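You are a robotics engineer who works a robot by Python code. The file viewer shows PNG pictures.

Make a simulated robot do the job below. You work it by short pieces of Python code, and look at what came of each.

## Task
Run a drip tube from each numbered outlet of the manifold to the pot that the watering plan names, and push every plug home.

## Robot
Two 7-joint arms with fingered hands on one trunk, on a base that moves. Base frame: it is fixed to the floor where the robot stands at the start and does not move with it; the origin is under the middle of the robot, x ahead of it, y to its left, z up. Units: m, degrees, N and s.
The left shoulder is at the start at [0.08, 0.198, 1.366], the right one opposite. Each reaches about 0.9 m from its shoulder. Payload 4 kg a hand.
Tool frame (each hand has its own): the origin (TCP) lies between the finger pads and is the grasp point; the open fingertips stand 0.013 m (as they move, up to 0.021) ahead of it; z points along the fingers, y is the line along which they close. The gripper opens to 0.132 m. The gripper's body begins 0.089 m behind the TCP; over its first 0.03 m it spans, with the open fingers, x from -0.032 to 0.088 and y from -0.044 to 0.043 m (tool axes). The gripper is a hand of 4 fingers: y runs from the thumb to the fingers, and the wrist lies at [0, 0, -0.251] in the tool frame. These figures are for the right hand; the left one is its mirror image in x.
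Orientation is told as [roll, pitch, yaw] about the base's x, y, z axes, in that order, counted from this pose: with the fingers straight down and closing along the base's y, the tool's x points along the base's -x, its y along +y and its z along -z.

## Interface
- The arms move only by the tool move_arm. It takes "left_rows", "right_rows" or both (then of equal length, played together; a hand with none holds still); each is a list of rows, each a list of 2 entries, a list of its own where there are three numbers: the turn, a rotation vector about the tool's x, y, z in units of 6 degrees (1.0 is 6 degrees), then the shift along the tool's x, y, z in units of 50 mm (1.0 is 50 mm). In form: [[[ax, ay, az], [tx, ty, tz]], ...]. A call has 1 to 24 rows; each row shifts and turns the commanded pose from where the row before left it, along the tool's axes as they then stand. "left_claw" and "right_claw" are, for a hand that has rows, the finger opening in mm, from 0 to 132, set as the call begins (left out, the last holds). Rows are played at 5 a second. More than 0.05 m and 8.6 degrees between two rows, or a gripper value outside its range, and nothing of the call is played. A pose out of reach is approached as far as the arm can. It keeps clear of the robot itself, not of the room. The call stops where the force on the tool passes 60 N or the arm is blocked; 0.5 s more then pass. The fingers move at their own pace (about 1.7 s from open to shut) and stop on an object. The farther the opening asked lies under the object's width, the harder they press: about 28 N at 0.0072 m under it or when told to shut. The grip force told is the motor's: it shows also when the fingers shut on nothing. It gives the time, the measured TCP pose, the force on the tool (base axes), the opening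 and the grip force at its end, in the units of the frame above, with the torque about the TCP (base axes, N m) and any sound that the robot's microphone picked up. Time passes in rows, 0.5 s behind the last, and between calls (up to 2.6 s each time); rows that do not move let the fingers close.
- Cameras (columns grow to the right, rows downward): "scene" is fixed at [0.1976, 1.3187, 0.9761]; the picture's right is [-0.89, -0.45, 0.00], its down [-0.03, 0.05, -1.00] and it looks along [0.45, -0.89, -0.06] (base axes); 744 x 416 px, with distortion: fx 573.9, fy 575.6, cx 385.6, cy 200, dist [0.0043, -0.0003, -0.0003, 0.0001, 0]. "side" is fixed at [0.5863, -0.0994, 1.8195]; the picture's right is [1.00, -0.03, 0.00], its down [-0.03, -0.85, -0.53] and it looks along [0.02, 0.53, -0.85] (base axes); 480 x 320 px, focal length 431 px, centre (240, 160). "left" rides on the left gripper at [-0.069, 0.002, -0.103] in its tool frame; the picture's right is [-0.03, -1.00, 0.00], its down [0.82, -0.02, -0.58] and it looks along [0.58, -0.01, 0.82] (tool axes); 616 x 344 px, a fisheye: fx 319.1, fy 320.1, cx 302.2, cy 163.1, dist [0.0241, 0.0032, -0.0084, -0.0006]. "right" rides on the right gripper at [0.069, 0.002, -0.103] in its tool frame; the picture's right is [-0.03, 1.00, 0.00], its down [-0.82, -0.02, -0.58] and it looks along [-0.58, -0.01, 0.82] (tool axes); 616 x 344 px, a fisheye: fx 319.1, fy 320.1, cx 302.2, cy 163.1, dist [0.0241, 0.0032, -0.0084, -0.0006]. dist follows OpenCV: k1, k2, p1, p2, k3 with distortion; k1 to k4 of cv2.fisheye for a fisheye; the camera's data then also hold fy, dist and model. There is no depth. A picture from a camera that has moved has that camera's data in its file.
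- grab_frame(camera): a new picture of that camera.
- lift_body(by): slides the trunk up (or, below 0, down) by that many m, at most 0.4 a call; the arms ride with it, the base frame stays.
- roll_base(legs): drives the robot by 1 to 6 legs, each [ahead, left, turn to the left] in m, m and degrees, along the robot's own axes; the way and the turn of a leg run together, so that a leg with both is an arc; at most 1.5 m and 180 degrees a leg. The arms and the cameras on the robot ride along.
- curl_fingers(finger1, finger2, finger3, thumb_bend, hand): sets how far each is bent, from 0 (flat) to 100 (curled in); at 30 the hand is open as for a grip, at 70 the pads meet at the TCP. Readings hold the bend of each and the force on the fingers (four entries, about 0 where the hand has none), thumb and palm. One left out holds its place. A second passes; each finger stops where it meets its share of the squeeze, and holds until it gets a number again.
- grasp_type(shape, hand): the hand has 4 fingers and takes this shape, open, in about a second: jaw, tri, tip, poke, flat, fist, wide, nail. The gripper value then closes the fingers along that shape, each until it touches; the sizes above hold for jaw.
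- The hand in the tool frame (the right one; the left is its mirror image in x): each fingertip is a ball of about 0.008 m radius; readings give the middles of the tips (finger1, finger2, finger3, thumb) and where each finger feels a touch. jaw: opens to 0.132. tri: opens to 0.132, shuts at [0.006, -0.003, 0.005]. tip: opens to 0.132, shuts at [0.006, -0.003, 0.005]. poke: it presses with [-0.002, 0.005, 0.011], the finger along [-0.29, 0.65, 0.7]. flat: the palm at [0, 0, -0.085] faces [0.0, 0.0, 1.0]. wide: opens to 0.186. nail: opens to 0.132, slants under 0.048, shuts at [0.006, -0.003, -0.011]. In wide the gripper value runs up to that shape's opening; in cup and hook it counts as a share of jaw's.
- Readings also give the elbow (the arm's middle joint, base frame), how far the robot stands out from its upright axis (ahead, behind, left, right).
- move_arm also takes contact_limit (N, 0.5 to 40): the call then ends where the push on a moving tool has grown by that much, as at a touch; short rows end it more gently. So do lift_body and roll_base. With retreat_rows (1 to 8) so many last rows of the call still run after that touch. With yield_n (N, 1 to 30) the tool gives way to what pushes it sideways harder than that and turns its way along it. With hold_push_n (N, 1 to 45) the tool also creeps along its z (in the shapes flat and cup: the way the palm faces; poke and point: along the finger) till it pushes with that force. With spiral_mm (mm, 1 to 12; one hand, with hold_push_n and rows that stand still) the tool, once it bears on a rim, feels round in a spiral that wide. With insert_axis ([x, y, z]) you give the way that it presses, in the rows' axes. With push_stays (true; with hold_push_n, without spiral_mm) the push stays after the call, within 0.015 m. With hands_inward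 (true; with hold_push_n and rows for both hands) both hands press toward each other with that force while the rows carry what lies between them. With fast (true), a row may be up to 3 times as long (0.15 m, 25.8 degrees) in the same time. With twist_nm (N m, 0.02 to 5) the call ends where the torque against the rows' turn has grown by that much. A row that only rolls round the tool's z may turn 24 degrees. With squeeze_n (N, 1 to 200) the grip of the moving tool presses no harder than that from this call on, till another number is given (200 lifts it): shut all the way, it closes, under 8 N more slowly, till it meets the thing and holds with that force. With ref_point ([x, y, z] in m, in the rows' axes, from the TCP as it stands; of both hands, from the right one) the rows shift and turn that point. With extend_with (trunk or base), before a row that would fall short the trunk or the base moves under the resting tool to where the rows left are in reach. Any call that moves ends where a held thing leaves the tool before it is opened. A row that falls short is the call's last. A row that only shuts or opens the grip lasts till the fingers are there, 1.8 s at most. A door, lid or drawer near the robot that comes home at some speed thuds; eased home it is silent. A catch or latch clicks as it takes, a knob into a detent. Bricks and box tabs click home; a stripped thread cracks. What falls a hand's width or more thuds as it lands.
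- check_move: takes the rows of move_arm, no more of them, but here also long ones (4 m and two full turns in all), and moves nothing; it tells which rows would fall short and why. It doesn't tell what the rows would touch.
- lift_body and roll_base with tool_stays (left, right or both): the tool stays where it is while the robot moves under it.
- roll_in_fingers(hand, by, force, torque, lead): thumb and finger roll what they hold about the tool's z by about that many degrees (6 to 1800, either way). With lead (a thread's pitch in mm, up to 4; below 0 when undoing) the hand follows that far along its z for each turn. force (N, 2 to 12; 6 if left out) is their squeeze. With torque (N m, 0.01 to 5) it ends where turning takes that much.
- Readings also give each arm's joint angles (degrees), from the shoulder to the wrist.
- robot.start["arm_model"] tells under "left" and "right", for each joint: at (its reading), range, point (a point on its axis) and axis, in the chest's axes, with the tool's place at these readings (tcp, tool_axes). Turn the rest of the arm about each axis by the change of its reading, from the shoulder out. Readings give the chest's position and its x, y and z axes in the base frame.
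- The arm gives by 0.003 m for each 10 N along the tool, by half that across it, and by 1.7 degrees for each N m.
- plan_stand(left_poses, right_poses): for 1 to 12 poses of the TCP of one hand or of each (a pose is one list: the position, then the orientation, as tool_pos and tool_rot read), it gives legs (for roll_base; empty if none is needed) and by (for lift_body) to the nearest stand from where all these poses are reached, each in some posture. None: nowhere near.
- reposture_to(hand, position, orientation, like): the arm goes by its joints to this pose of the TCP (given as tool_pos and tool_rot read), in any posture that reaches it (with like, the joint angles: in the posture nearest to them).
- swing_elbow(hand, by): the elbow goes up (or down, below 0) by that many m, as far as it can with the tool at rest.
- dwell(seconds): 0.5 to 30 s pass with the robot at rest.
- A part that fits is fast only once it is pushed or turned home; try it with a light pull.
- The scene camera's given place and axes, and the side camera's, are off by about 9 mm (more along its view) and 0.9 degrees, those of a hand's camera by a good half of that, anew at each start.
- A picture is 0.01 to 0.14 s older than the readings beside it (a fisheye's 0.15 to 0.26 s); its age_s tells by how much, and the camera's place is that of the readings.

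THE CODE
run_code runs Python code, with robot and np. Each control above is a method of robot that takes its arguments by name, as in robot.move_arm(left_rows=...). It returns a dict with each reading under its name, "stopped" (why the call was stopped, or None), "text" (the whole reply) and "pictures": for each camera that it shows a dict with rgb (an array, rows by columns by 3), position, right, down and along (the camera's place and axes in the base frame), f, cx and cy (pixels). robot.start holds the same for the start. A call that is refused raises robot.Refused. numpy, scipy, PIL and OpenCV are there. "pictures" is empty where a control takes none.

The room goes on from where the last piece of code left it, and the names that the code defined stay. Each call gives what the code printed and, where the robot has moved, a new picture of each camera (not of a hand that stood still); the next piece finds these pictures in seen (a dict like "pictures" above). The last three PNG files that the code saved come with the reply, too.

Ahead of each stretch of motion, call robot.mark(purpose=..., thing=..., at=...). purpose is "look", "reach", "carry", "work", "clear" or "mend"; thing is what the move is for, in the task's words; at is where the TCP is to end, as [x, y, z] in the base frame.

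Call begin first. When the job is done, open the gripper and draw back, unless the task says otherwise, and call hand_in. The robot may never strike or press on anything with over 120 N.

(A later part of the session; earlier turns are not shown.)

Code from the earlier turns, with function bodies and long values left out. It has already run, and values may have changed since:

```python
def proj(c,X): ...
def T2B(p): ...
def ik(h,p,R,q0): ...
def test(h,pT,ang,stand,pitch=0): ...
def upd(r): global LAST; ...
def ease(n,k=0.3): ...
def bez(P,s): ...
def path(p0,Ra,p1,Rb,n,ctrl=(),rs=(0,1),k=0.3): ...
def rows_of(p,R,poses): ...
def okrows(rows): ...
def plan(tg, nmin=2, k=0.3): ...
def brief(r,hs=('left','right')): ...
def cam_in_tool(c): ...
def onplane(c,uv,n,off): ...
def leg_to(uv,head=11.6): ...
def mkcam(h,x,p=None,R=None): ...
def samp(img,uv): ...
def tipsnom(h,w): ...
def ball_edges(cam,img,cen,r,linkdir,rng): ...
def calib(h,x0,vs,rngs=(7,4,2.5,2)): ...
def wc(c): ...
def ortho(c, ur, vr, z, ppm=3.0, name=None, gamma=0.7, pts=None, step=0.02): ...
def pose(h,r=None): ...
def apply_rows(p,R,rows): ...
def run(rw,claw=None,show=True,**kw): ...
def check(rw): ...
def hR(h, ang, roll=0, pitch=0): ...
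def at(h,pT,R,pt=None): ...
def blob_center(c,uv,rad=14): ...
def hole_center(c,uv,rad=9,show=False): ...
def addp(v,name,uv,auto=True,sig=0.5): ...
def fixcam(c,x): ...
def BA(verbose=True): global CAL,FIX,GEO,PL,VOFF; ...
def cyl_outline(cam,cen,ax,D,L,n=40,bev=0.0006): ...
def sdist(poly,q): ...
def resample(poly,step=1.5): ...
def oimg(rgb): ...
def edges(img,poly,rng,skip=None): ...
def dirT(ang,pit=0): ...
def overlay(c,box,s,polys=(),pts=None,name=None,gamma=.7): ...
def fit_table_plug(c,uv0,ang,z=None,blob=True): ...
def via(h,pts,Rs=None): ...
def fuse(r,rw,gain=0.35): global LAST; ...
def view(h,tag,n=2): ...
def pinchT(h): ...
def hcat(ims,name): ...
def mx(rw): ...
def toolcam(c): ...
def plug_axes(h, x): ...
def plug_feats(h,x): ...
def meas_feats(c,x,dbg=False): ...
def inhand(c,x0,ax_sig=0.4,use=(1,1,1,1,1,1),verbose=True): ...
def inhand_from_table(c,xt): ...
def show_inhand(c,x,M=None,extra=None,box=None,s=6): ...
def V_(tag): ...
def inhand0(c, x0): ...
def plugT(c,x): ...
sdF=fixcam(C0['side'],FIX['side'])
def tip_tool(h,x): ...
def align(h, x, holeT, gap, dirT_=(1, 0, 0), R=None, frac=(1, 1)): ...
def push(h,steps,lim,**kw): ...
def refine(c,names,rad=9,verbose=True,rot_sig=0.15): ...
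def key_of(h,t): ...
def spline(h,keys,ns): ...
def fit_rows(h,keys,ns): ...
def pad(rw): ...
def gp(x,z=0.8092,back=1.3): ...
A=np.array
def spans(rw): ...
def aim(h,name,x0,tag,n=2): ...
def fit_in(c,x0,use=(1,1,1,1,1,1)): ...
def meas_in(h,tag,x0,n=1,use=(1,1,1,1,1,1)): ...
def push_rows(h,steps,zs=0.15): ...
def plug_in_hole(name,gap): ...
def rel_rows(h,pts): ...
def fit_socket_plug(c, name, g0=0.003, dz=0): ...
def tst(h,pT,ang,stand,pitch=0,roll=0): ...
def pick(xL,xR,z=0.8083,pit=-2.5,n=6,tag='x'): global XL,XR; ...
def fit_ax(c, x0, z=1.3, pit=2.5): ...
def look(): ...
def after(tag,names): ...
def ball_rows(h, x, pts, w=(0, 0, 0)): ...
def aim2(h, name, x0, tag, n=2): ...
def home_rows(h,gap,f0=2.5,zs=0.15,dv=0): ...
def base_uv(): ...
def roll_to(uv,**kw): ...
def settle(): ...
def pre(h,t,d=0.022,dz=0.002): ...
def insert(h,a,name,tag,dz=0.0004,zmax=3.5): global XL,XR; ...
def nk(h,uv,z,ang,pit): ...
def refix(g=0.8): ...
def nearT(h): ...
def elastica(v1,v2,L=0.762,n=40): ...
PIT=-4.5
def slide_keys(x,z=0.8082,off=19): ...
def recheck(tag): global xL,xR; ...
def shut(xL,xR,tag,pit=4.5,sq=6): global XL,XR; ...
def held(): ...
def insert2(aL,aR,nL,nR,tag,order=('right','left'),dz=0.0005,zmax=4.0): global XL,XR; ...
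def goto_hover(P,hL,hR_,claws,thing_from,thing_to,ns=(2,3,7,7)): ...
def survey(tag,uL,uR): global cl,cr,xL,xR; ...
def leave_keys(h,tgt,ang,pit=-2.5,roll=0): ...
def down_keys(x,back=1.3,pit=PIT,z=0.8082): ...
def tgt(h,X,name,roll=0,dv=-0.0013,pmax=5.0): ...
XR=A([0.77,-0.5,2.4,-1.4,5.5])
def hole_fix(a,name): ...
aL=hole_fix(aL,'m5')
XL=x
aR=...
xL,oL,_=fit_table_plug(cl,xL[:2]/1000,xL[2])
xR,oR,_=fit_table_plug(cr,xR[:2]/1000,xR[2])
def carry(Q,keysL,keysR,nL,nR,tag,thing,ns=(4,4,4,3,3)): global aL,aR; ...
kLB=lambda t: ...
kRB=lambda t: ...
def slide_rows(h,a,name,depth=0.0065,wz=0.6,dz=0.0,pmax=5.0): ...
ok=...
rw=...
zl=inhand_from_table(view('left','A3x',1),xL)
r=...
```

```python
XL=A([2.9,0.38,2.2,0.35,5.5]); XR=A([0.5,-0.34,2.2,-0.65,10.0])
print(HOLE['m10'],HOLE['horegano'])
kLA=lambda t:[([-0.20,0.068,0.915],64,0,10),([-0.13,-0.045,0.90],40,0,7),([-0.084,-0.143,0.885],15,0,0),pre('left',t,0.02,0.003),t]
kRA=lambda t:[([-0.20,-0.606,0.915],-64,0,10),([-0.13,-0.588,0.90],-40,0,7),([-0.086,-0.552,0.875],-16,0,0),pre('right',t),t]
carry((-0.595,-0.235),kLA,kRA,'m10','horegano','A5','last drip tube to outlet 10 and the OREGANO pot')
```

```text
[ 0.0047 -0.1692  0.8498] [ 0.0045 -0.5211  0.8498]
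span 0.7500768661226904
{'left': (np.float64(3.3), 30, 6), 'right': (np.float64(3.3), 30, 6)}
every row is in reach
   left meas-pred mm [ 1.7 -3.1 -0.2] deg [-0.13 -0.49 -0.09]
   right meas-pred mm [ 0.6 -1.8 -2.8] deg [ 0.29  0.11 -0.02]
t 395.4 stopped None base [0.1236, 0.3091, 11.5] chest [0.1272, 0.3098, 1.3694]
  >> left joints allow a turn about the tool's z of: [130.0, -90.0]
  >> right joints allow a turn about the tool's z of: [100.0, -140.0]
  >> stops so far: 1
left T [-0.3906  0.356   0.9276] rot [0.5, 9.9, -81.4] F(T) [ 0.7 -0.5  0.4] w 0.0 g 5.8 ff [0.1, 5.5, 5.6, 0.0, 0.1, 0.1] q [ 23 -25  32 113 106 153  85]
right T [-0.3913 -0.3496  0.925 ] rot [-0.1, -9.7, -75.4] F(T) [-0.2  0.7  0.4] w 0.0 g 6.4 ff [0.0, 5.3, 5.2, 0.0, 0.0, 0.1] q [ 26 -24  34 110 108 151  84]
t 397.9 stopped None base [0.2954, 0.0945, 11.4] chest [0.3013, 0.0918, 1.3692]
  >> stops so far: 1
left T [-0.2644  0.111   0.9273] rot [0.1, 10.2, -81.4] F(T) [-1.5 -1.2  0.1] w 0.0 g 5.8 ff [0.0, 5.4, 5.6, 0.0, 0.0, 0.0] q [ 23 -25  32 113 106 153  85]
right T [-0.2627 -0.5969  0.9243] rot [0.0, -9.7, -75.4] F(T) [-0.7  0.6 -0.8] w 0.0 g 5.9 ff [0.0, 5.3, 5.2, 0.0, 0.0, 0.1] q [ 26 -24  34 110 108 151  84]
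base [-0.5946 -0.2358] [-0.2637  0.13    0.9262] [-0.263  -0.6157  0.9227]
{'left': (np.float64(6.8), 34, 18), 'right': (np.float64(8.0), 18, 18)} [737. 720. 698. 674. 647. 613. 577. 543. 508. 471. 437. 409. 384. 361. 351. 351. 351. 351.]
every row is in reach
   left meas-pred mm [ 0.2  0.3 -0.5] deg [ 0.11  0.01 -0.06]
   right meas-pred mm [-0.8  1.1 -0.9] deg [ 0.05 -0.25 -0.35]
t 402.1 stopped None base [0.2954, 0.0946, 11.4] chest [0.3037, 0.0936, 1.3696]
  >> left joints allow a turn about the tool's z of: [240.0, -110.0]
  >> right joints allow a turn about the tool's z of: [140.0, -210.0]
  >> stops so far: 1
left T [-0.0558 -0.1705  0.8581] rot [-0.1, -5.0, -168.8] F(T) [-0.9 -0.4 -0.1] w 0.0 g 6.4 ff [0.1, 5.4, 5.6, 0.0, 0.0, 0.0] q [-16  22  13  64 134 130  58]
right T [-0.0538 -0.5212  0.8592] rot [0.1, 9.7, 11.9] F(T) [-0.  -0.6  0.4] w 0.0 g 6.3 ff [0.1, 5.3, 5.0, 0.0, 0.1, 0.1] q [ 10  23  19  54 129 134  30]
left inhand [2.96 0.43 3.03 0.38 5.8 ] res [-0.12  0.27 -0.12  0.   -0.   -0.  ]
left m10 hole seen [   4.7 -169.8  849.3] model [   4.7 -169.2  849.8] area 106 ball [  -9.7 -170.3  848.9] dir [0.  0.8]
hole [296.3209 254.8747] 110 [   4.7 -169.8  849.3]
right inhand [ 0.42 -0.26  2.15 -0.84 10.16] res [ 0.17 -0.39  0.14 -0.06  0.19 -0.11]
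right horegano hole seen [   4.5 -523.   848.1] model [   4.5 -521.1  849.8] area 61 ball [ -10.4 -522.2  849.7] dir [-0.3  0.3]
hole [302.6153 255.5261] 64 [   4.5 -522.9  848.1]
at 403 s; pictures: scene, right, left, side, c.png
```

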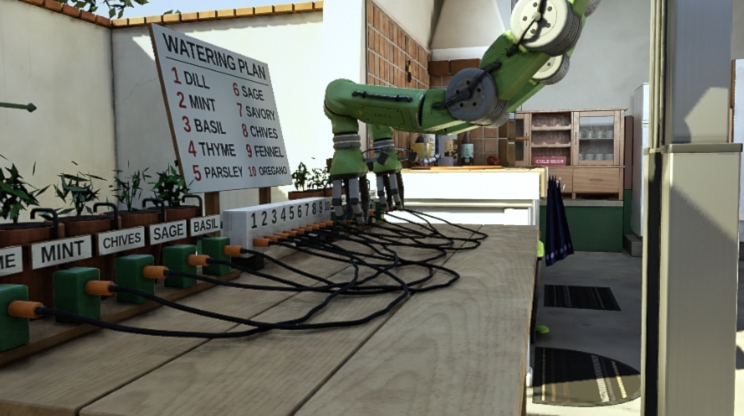

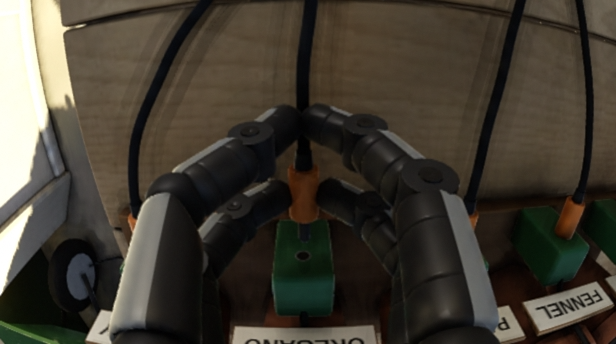

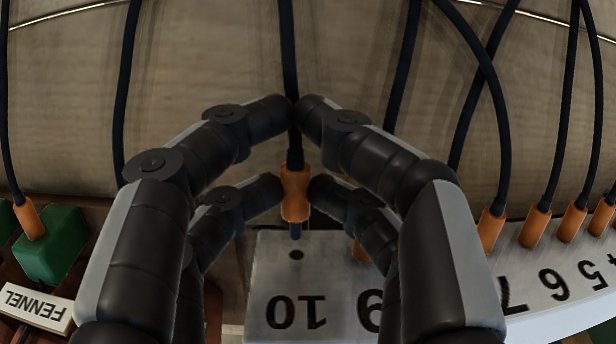

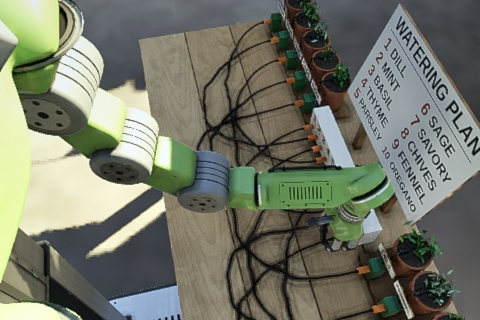

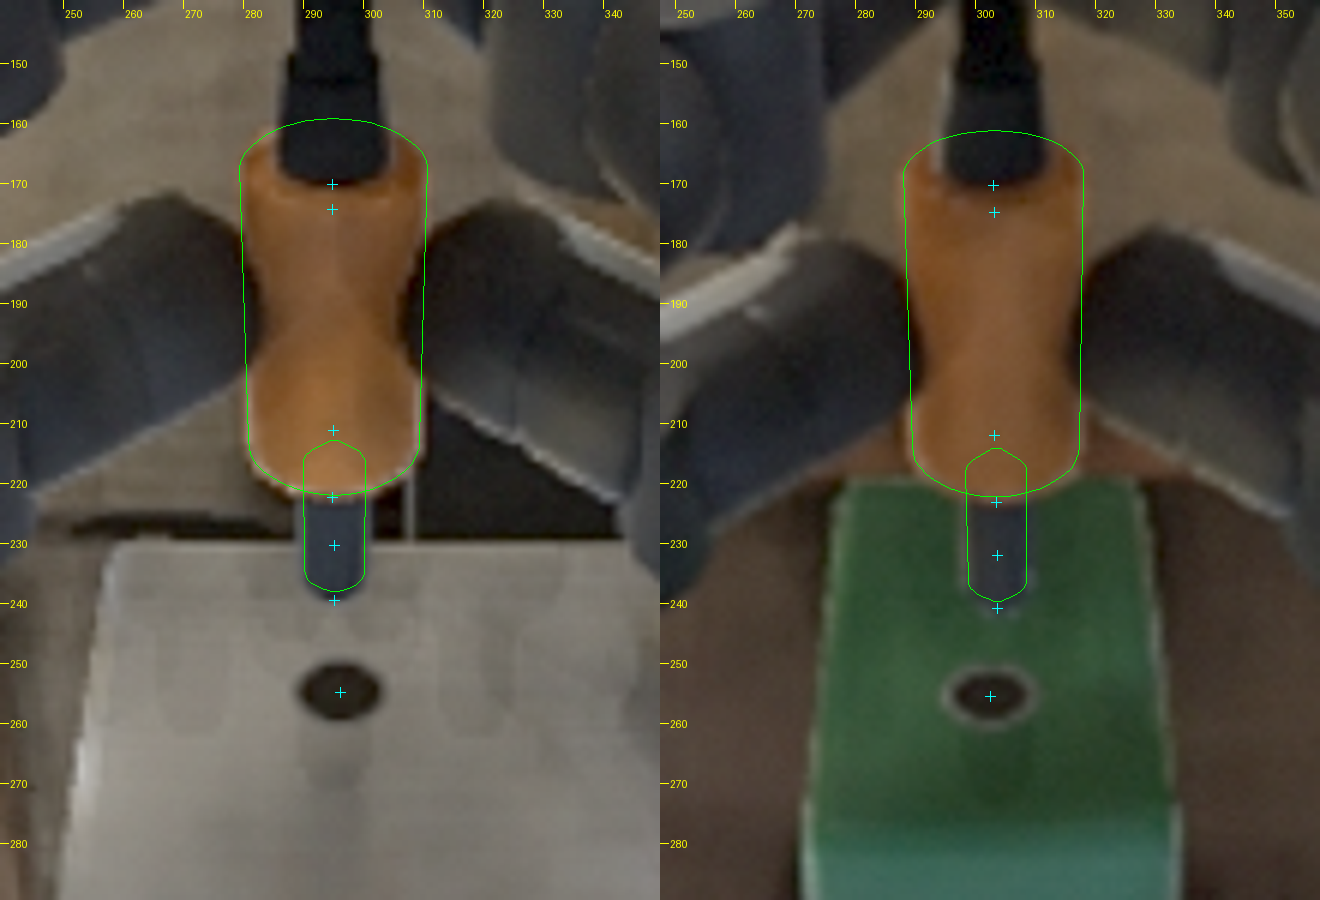

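```python
YAW=dict(left=0,right=0)
robot.mark(purpose='work',thing='plugs into outlet 10 and the OREGANO pot',at=T2B([-0.028,-0.17,0.858]).tolist())
print(insert2(aL,aR,'m10','horegano','A6',('left','right'),dz=0.0004,zmax=4.2))
```

```text
left du,dv,dz [21.5  0.5  1. ] turn [ 0.  0. -0.]
right du,dv,dz [21.8 -0.8 -0.5] turn [-0.   0.2  0.2]
   left meas-pred mm [-1.3 -0.2  0.3] deg [0.07 0.1  0.07]
   right meas-pred mm [-0.4  1.   0.2] deg [-0.17  0.2   0.06]
t 404.8 stopped None base [0.2952, 0.0946, 11.4] chest [0.3028, 0.0939, 1.3695]
  >> left joints allow a turn about the tool's z of: [240.0, -110.0]
  >> right joints allow a turn about the tool's z of: [140.0, -210.0]
  >> stops so far: 1
left T [-0.0358 -0.1703  0.8597] rot [-0.1, -5.1, -168.7] F(T) [-3.  -0.7 -1.3] w 0.0 g 6.6 ff [0.1, 5.4, 5.6, 0.1, 0.0, 0.0] q [-15  28  11  58 136 127  60]
right T [-0.0318 -0.5219  0.8596] rot [-0.1, 10.3, 12.4] F(T) [-3.1 -1.6  0.6] w 0.0 g 6.1 ff [0.0, 5.1, 6.3, 0.0, 0.0, 0.0] q [  9  31  14  48 132 129  33]
left inhand [ 2.97  0.44  3.53 -0.62  4.73] res [-0.01  0.01  0.   -0.    0.   -0.  ]
left ball [ 0.0104 -0.1704  0.8492] gap 7.3
right inhand [ 0.41 -0.68  2.67 -2.43 11.81] res [ 0.02 -0.02  0.   -0.    0.    0.  ]
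right ball [ 0.0109 -0.523   0.8495] gap 6.5
   left meas-pred mm [ 0.1 -0.8  0.1] deg [ 0.07 -0.1  -0.03]
t 406.9 stopped None base [0.2955, 0.0946, 11.4] chest [0.3026, 0.0938, 1.3687]
  >> left joints allow a turn about the tool's z of: [240.0, -110.0]
  >> heard: snap
  >> stops so far: 1
left T [-0.0279 -0.1709  0.8601] rot [-0.1, -4.9, -168.8] F(T) [-1.1 -0.3  1. ] w 0.0 g 20.2 ff [0.1, 16.6, 17.0, 0.0, 0.1, 0.0] q [-15  30  10  57 137 125  61]
left inhand [2.98 0.23 5.04 0.7  1.35] res [-0.02  0.02 -0.    0.   -0.   -0.  ]
left ball [ 0.018  -0.1701  0.8466]
   right meas-pred mm [1.2 2.7 0.1] deg [-0.17  0.1   0.16]
t 408.9 stopped None base [0.2955, 0.0947, 11.4] chest [0.3031, 0.0929, 1.3703]
  >> right joints allow a turn about the tool's z of: [140.0, -210.0]
  >> heard: snap
  >> stops so far: 1
right T [-0.0246 -0.5202  0.8601] rot [-0.1, 10.2, 12.5] F(T) [ 2.1 -1.2 -1.8] w 0.0 g 20.2 ff [0.0, 15.6, 19.2, 0.0, 0.1, 0.0] q [  9  32  13  47 133 128  34]
right inhand [ 0.43 -1.77  6.75 -1.41  0.05] res [-0.04  0.04 -0.    0.   -0.    0.  ]
right ball [ 0.0171 -0.522   0.8407]
True
at 409 s; pictures: scene, right, left, side
```

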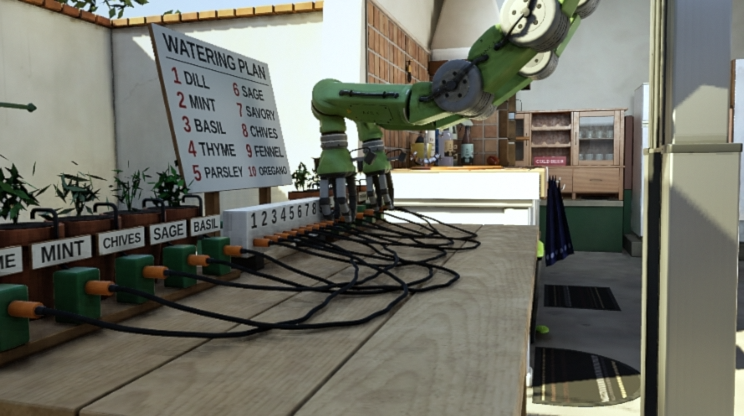

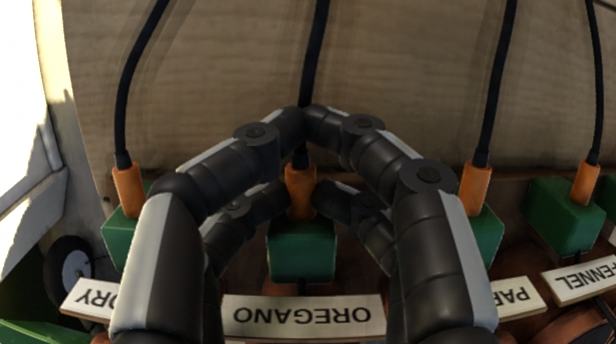

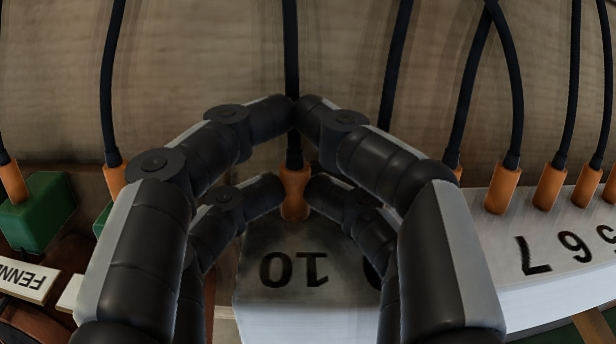

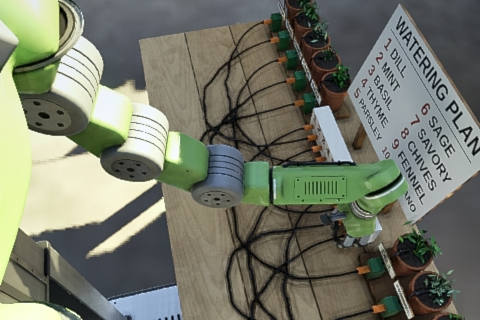

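```python
robot.mark(purpose='clear',thing='plugs in outlet 10 and the OREGANO pot',at=T2B([-0.20,0.0,1.0]).tolist())
ks={}
for h,tg in (('left',[-0.05,-0.16,0.925]),('right',[-0.05,-0.518,0.925])):
    k=leave_keys(h,tg,0,0); ks[h]=fit_rows(h,[k[0],k[1],(tg,0,0,-2)],[3,3,2])
rw=pad(ks); print(mx(rw))
if check(rw):
    r=run(rw,claw=dict(left=17,right=19),squeeze_n=6)
    c1=view('left','Fl0',1); c2=view('right','Fr0',1)
    if not r['stopped']:
        rw=pad({'left':fit_rows('left',[([-0.11,-0.10,0.975],0,0,0),([-0.18,0.0,0.99],0,0,5)],[3,5]),'right':fit_rows('right',[([-0.11,-0.50,0.975],0,0,0),([-0.18,-0.45,0.99],0,0,5)],[3,5])}); print(mx(rw))
        if check(rw): r=run(rw,claw=dict(left=110,right=110))
```

```text
{'left': (np.float64(1.7), 27, 8), 'right': (np.float64(4.5), 27, 8)}
every row is in reach
   left meas-pred mm [-1.1 -0.5  0.3] deg [-0.1 -0.   0.1]
   right meas-pred mm [-0.4  3.   2.6] deg [-0.   0.2  0.3]
t 412.5 stopped None base [0.2954, 0.0946, 11.4] chest [0.3025, 0.0943, 1.3688]
  >> left joints allow a turn about the tool's z of: [230.0, -140.0]
  >> right joints allow a turn about the tool's z of: [160.0, -210.0]
  >> stops so far: 1
left T [-0.0689 -0.1605  0.9309] rot [0.1, -2.0, -168.3] F(T) [-0.2  0.4  0.2] w 0.019 g 0.0 ff [0.0, 0.1, 0.0, 0.1, 0.0, 0.0] q [-15  12  29  71 118 151  43]
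right T [-0.0682 -0.515   0.9332] rot [0.0, 2.2, 11.9] F(T) [0.3 1.  0.2] w 0.0196 g 0.0 ff [0.0, 0.0, 0.0, 0.0, 0.0, 0.0] q [ 10   8  37  67 118 149  18]
{'left': (np.float64(1.2), 40, 8), 'right': (np.float64(1.2), 32, 8)}
every row is in reach
   left meas-pred mm [-0.9 -0.4  0.9] deg [-0.1  -0.1   0.09]
   right meas-pred mm [0.8 1.2 0.8] deg [-0.2   0.1   0.18]
t 415.2 stopped None base [0.2954, 0.0946, 11.4] chest [0.3012, 0.094, 1.3888]
  >> left joints allow a turn about the tool's z of: [20.0, -160.0]
  >> right joints allow a turn about the tool's z of: [160.0, -200.0]
  >> stops so far: 1
left T [-0.1993 -0.0004  0.9943] rot [0.1, 5.1, -168.3] F(T) [-0.3 -0.3  0.4] w 0.1081 g 0.1 ff [0.0, 0.0, 0.0, 0.0, 0.1, 0.0] q [  7 -33  60  94 112 158  15]
right T [-0.1976 -0.4488  0.9942] rot [-0.2, -4.9, 11.8] F(T) [ 0.1  0.3 -0.4] w 0.109 g 0.0 ff [0.0, 0.0, 0.0, 0.0, 0.1, 0.1] q [  3 -31  57  96 108 162  15]
at 415 s; pictures: scene, right, left, side
```

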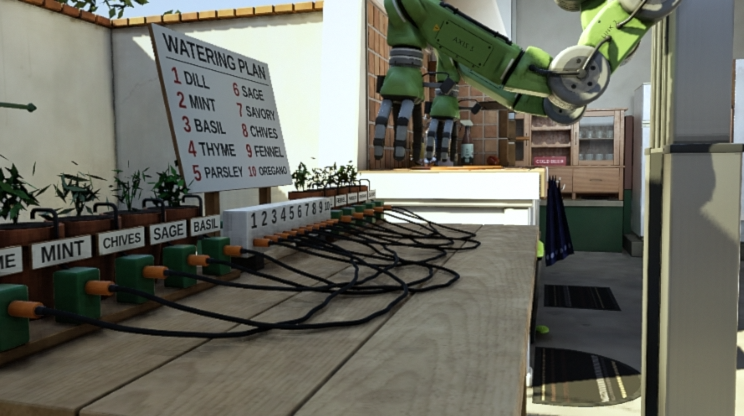

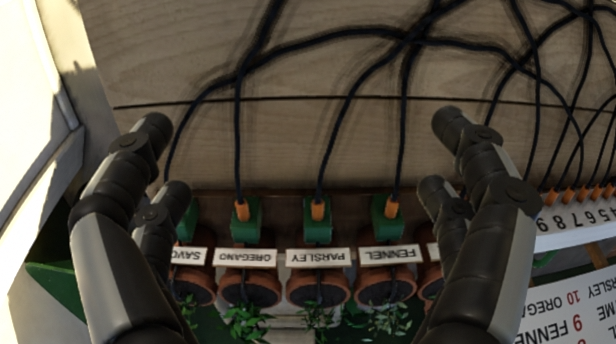

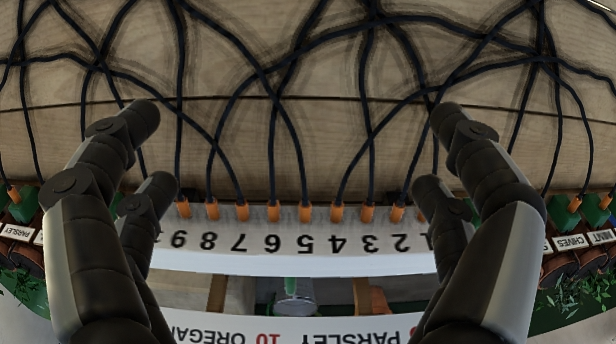

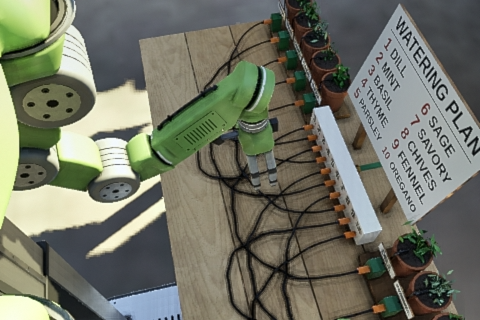

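```python
from PIL import Image
def avg(cam,n=6): return np.mean([np.asarray(robot.grab_frame(camera=cam)['pictures'][cam]['rgb'],float) for i in range(n)],0).astype(np.uint8)
sd=avg('side'); sc=avg('scene')
s=dict(sdF); s['rgb']=sd; ortho(s,(-0.36,0.06),(-0.42,0.66),0.8498,1.45,'a.png',step=0.05)
def up(im,box,k,g=0.7):
    a=(255*(im[box[1]:box[3],box[0]:box[2]]/255.)**g).astype(np.uint8); return Image.fromarray(a).resize((a.shape[1]*k,a.shape[0]*k),Image.LANCZOS)
up(sc,(0,190,400,350),4).save('b.png')
i1=up(c1['rgb'],(0,60,616,300),2); i2=up(c2['rgb'],(0,60,616,300),2)
W=Image.new('RGB',(i1.width,i1.height*2)); W.paste(i1,(0,0)); W.paste(i2,(0,i1.height)); W.save('c.png')
```

```text
at 415 s; pictures: a.png, b.png, c.png
```

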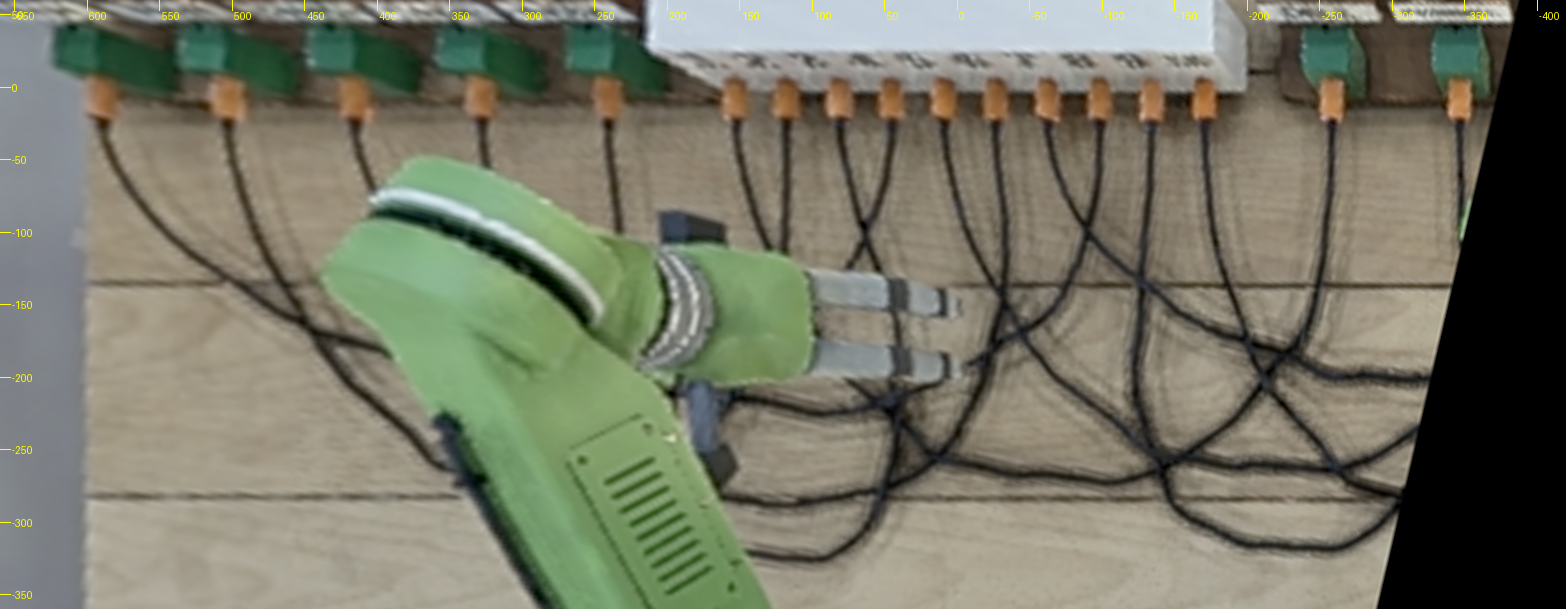

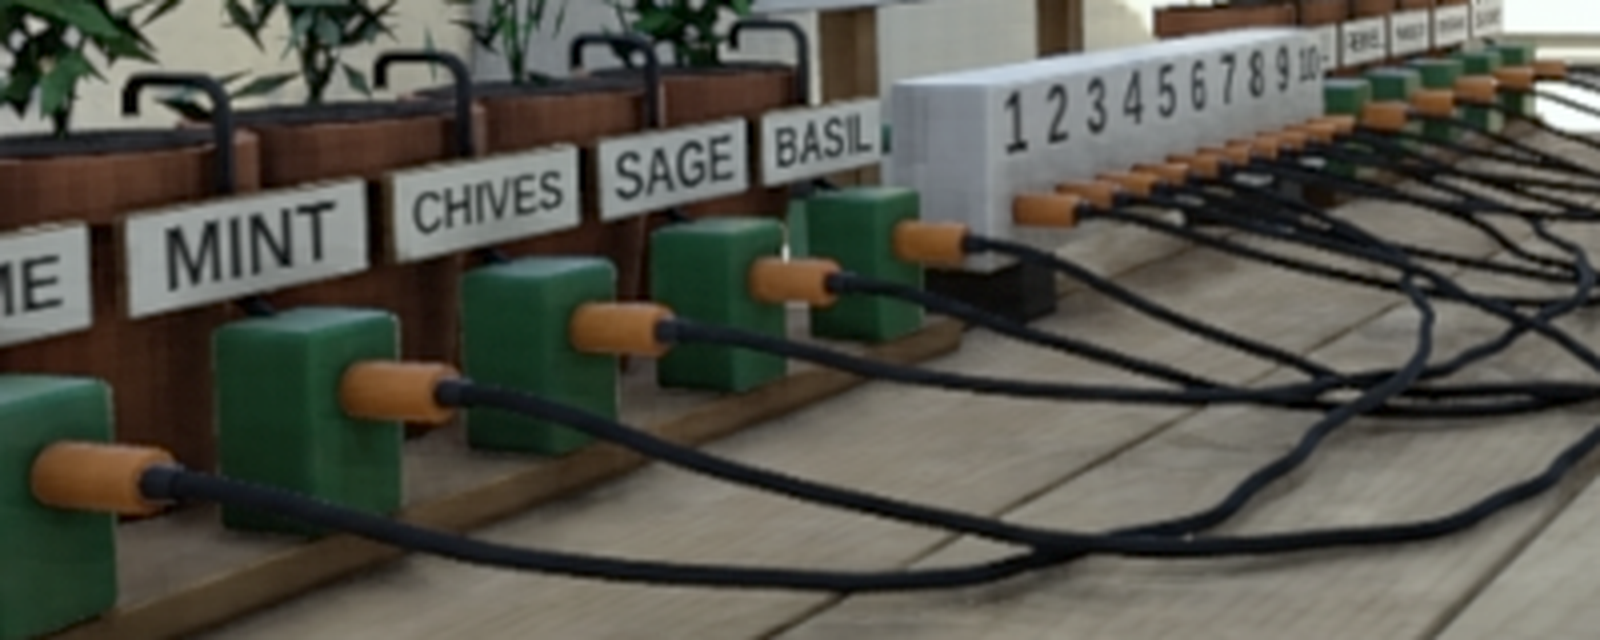

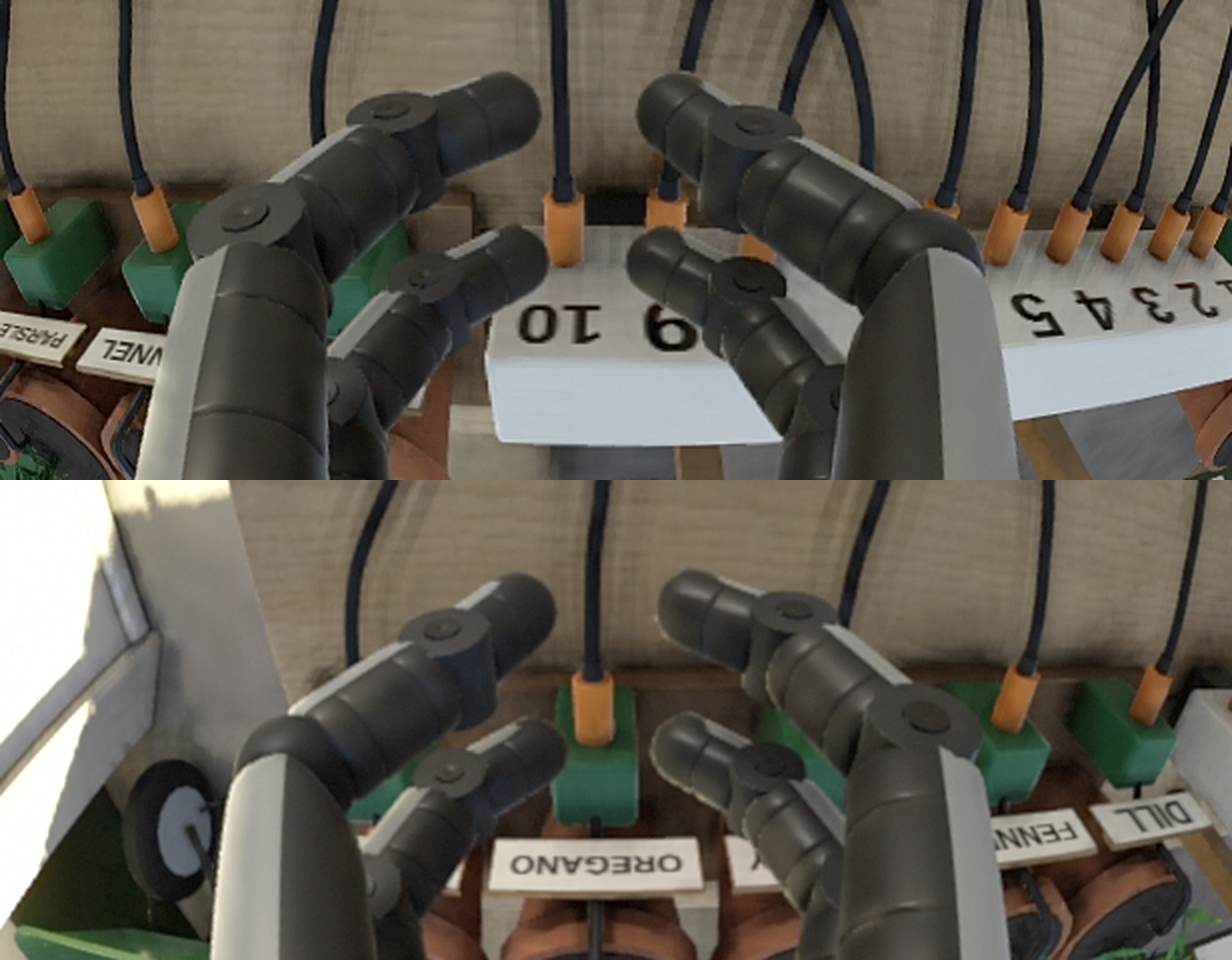

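```python
import cv2
s=dict(sdF); im=avg('side',12).astype(np.float32); o=im[...,0]-im[...,2]
out={}
for n in sorted(HOLE,key=lambda k:-HOLE[k][1]):
    H=HOLE[n]
    if H[1]<-0.37: continue
    us=np.arange(-0.034,0.0,0.00025)
    prof=[]
    for u in us:
        q=proj(s,[T2B([u,H[1]+dv,0.852]) for dv in np.linspace(-0.009,0.009,13)])
        prof.append(cv2.remap(o,q[:,0].astype(np.float32)[None],q[:,1].astype(np.float32)[None],cv2.INTER_CUBIC).max())
    prof=A(prof); lo=prof[:12].mean(); hi=prof[-60:-20].mean(); i=np.argmax(prof>(lo+hi)/2)
    out[n]=round(us[i]*1000,1)
print(out)
print(robot.start['text'][:600])
```

```text
{'hthyme': np.float64(-21.7), 'hmint': np.float64(-21.7), 'hchives': np.float64(-21.7), 'hsage': np.float64(-20.5), 'hbasil': np.float64(-21.0), 'm1': np.float64(-20.5), 'm2': np.float64(-21.0), 'm3': np.float64(-20.2), 'm4': np.float64(-21.5), 'm5': np.float64(-21.5), 'm6': np.float64(-22.5), 'm7': np.float64(-21.7), 'm8': np.float64(-21.5), 'm9': np.float64(-22.5), 'm10': np.float64(-21.0), 'hdill': np.float64(-21.5), 'hfennel': np.float64(-21.7)}
clock: 0.0
left_tool_pos: [0.3008, 0.4371, 1.0061]
left_tool_rot: [0.0, 0.0, 0.0]
left_contact_force: [0.5, -0.7, 0.2]
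left_wrist_torque: [0.0, -0.01, 0.03]
left_width: 0.1317
left_grasp_force: 0.0
left_shape: jaw
left_bend: [30.0, 30.0, 30.0, 30.0]
left_finger forces: [0.1, 0.0, 0.1, 0.0, 0.1, 0.1]
left_fingertips: [[-0.0184, 0.0743, 0.0049], [0.0181, 0.0744, 0.0047], [0.0181, -0.0746, 0.0055], [-0.0175, -0.0733, 0.0051]]
left_joint angles: [47.7, -40.4, 86.1, 72.4, 105.9, 163.9, 148.2]
left_elbow: [0.1041, 0.2251, 1.1453]
right_tool_pos: [0.5761, -0.3235, 0.9508]
right_tool_rot: [-0.1, 0.0,
at 415 s; pictures: none, as the robot has not moved
```

Request:
hand_in()

```text
Handed in.
```

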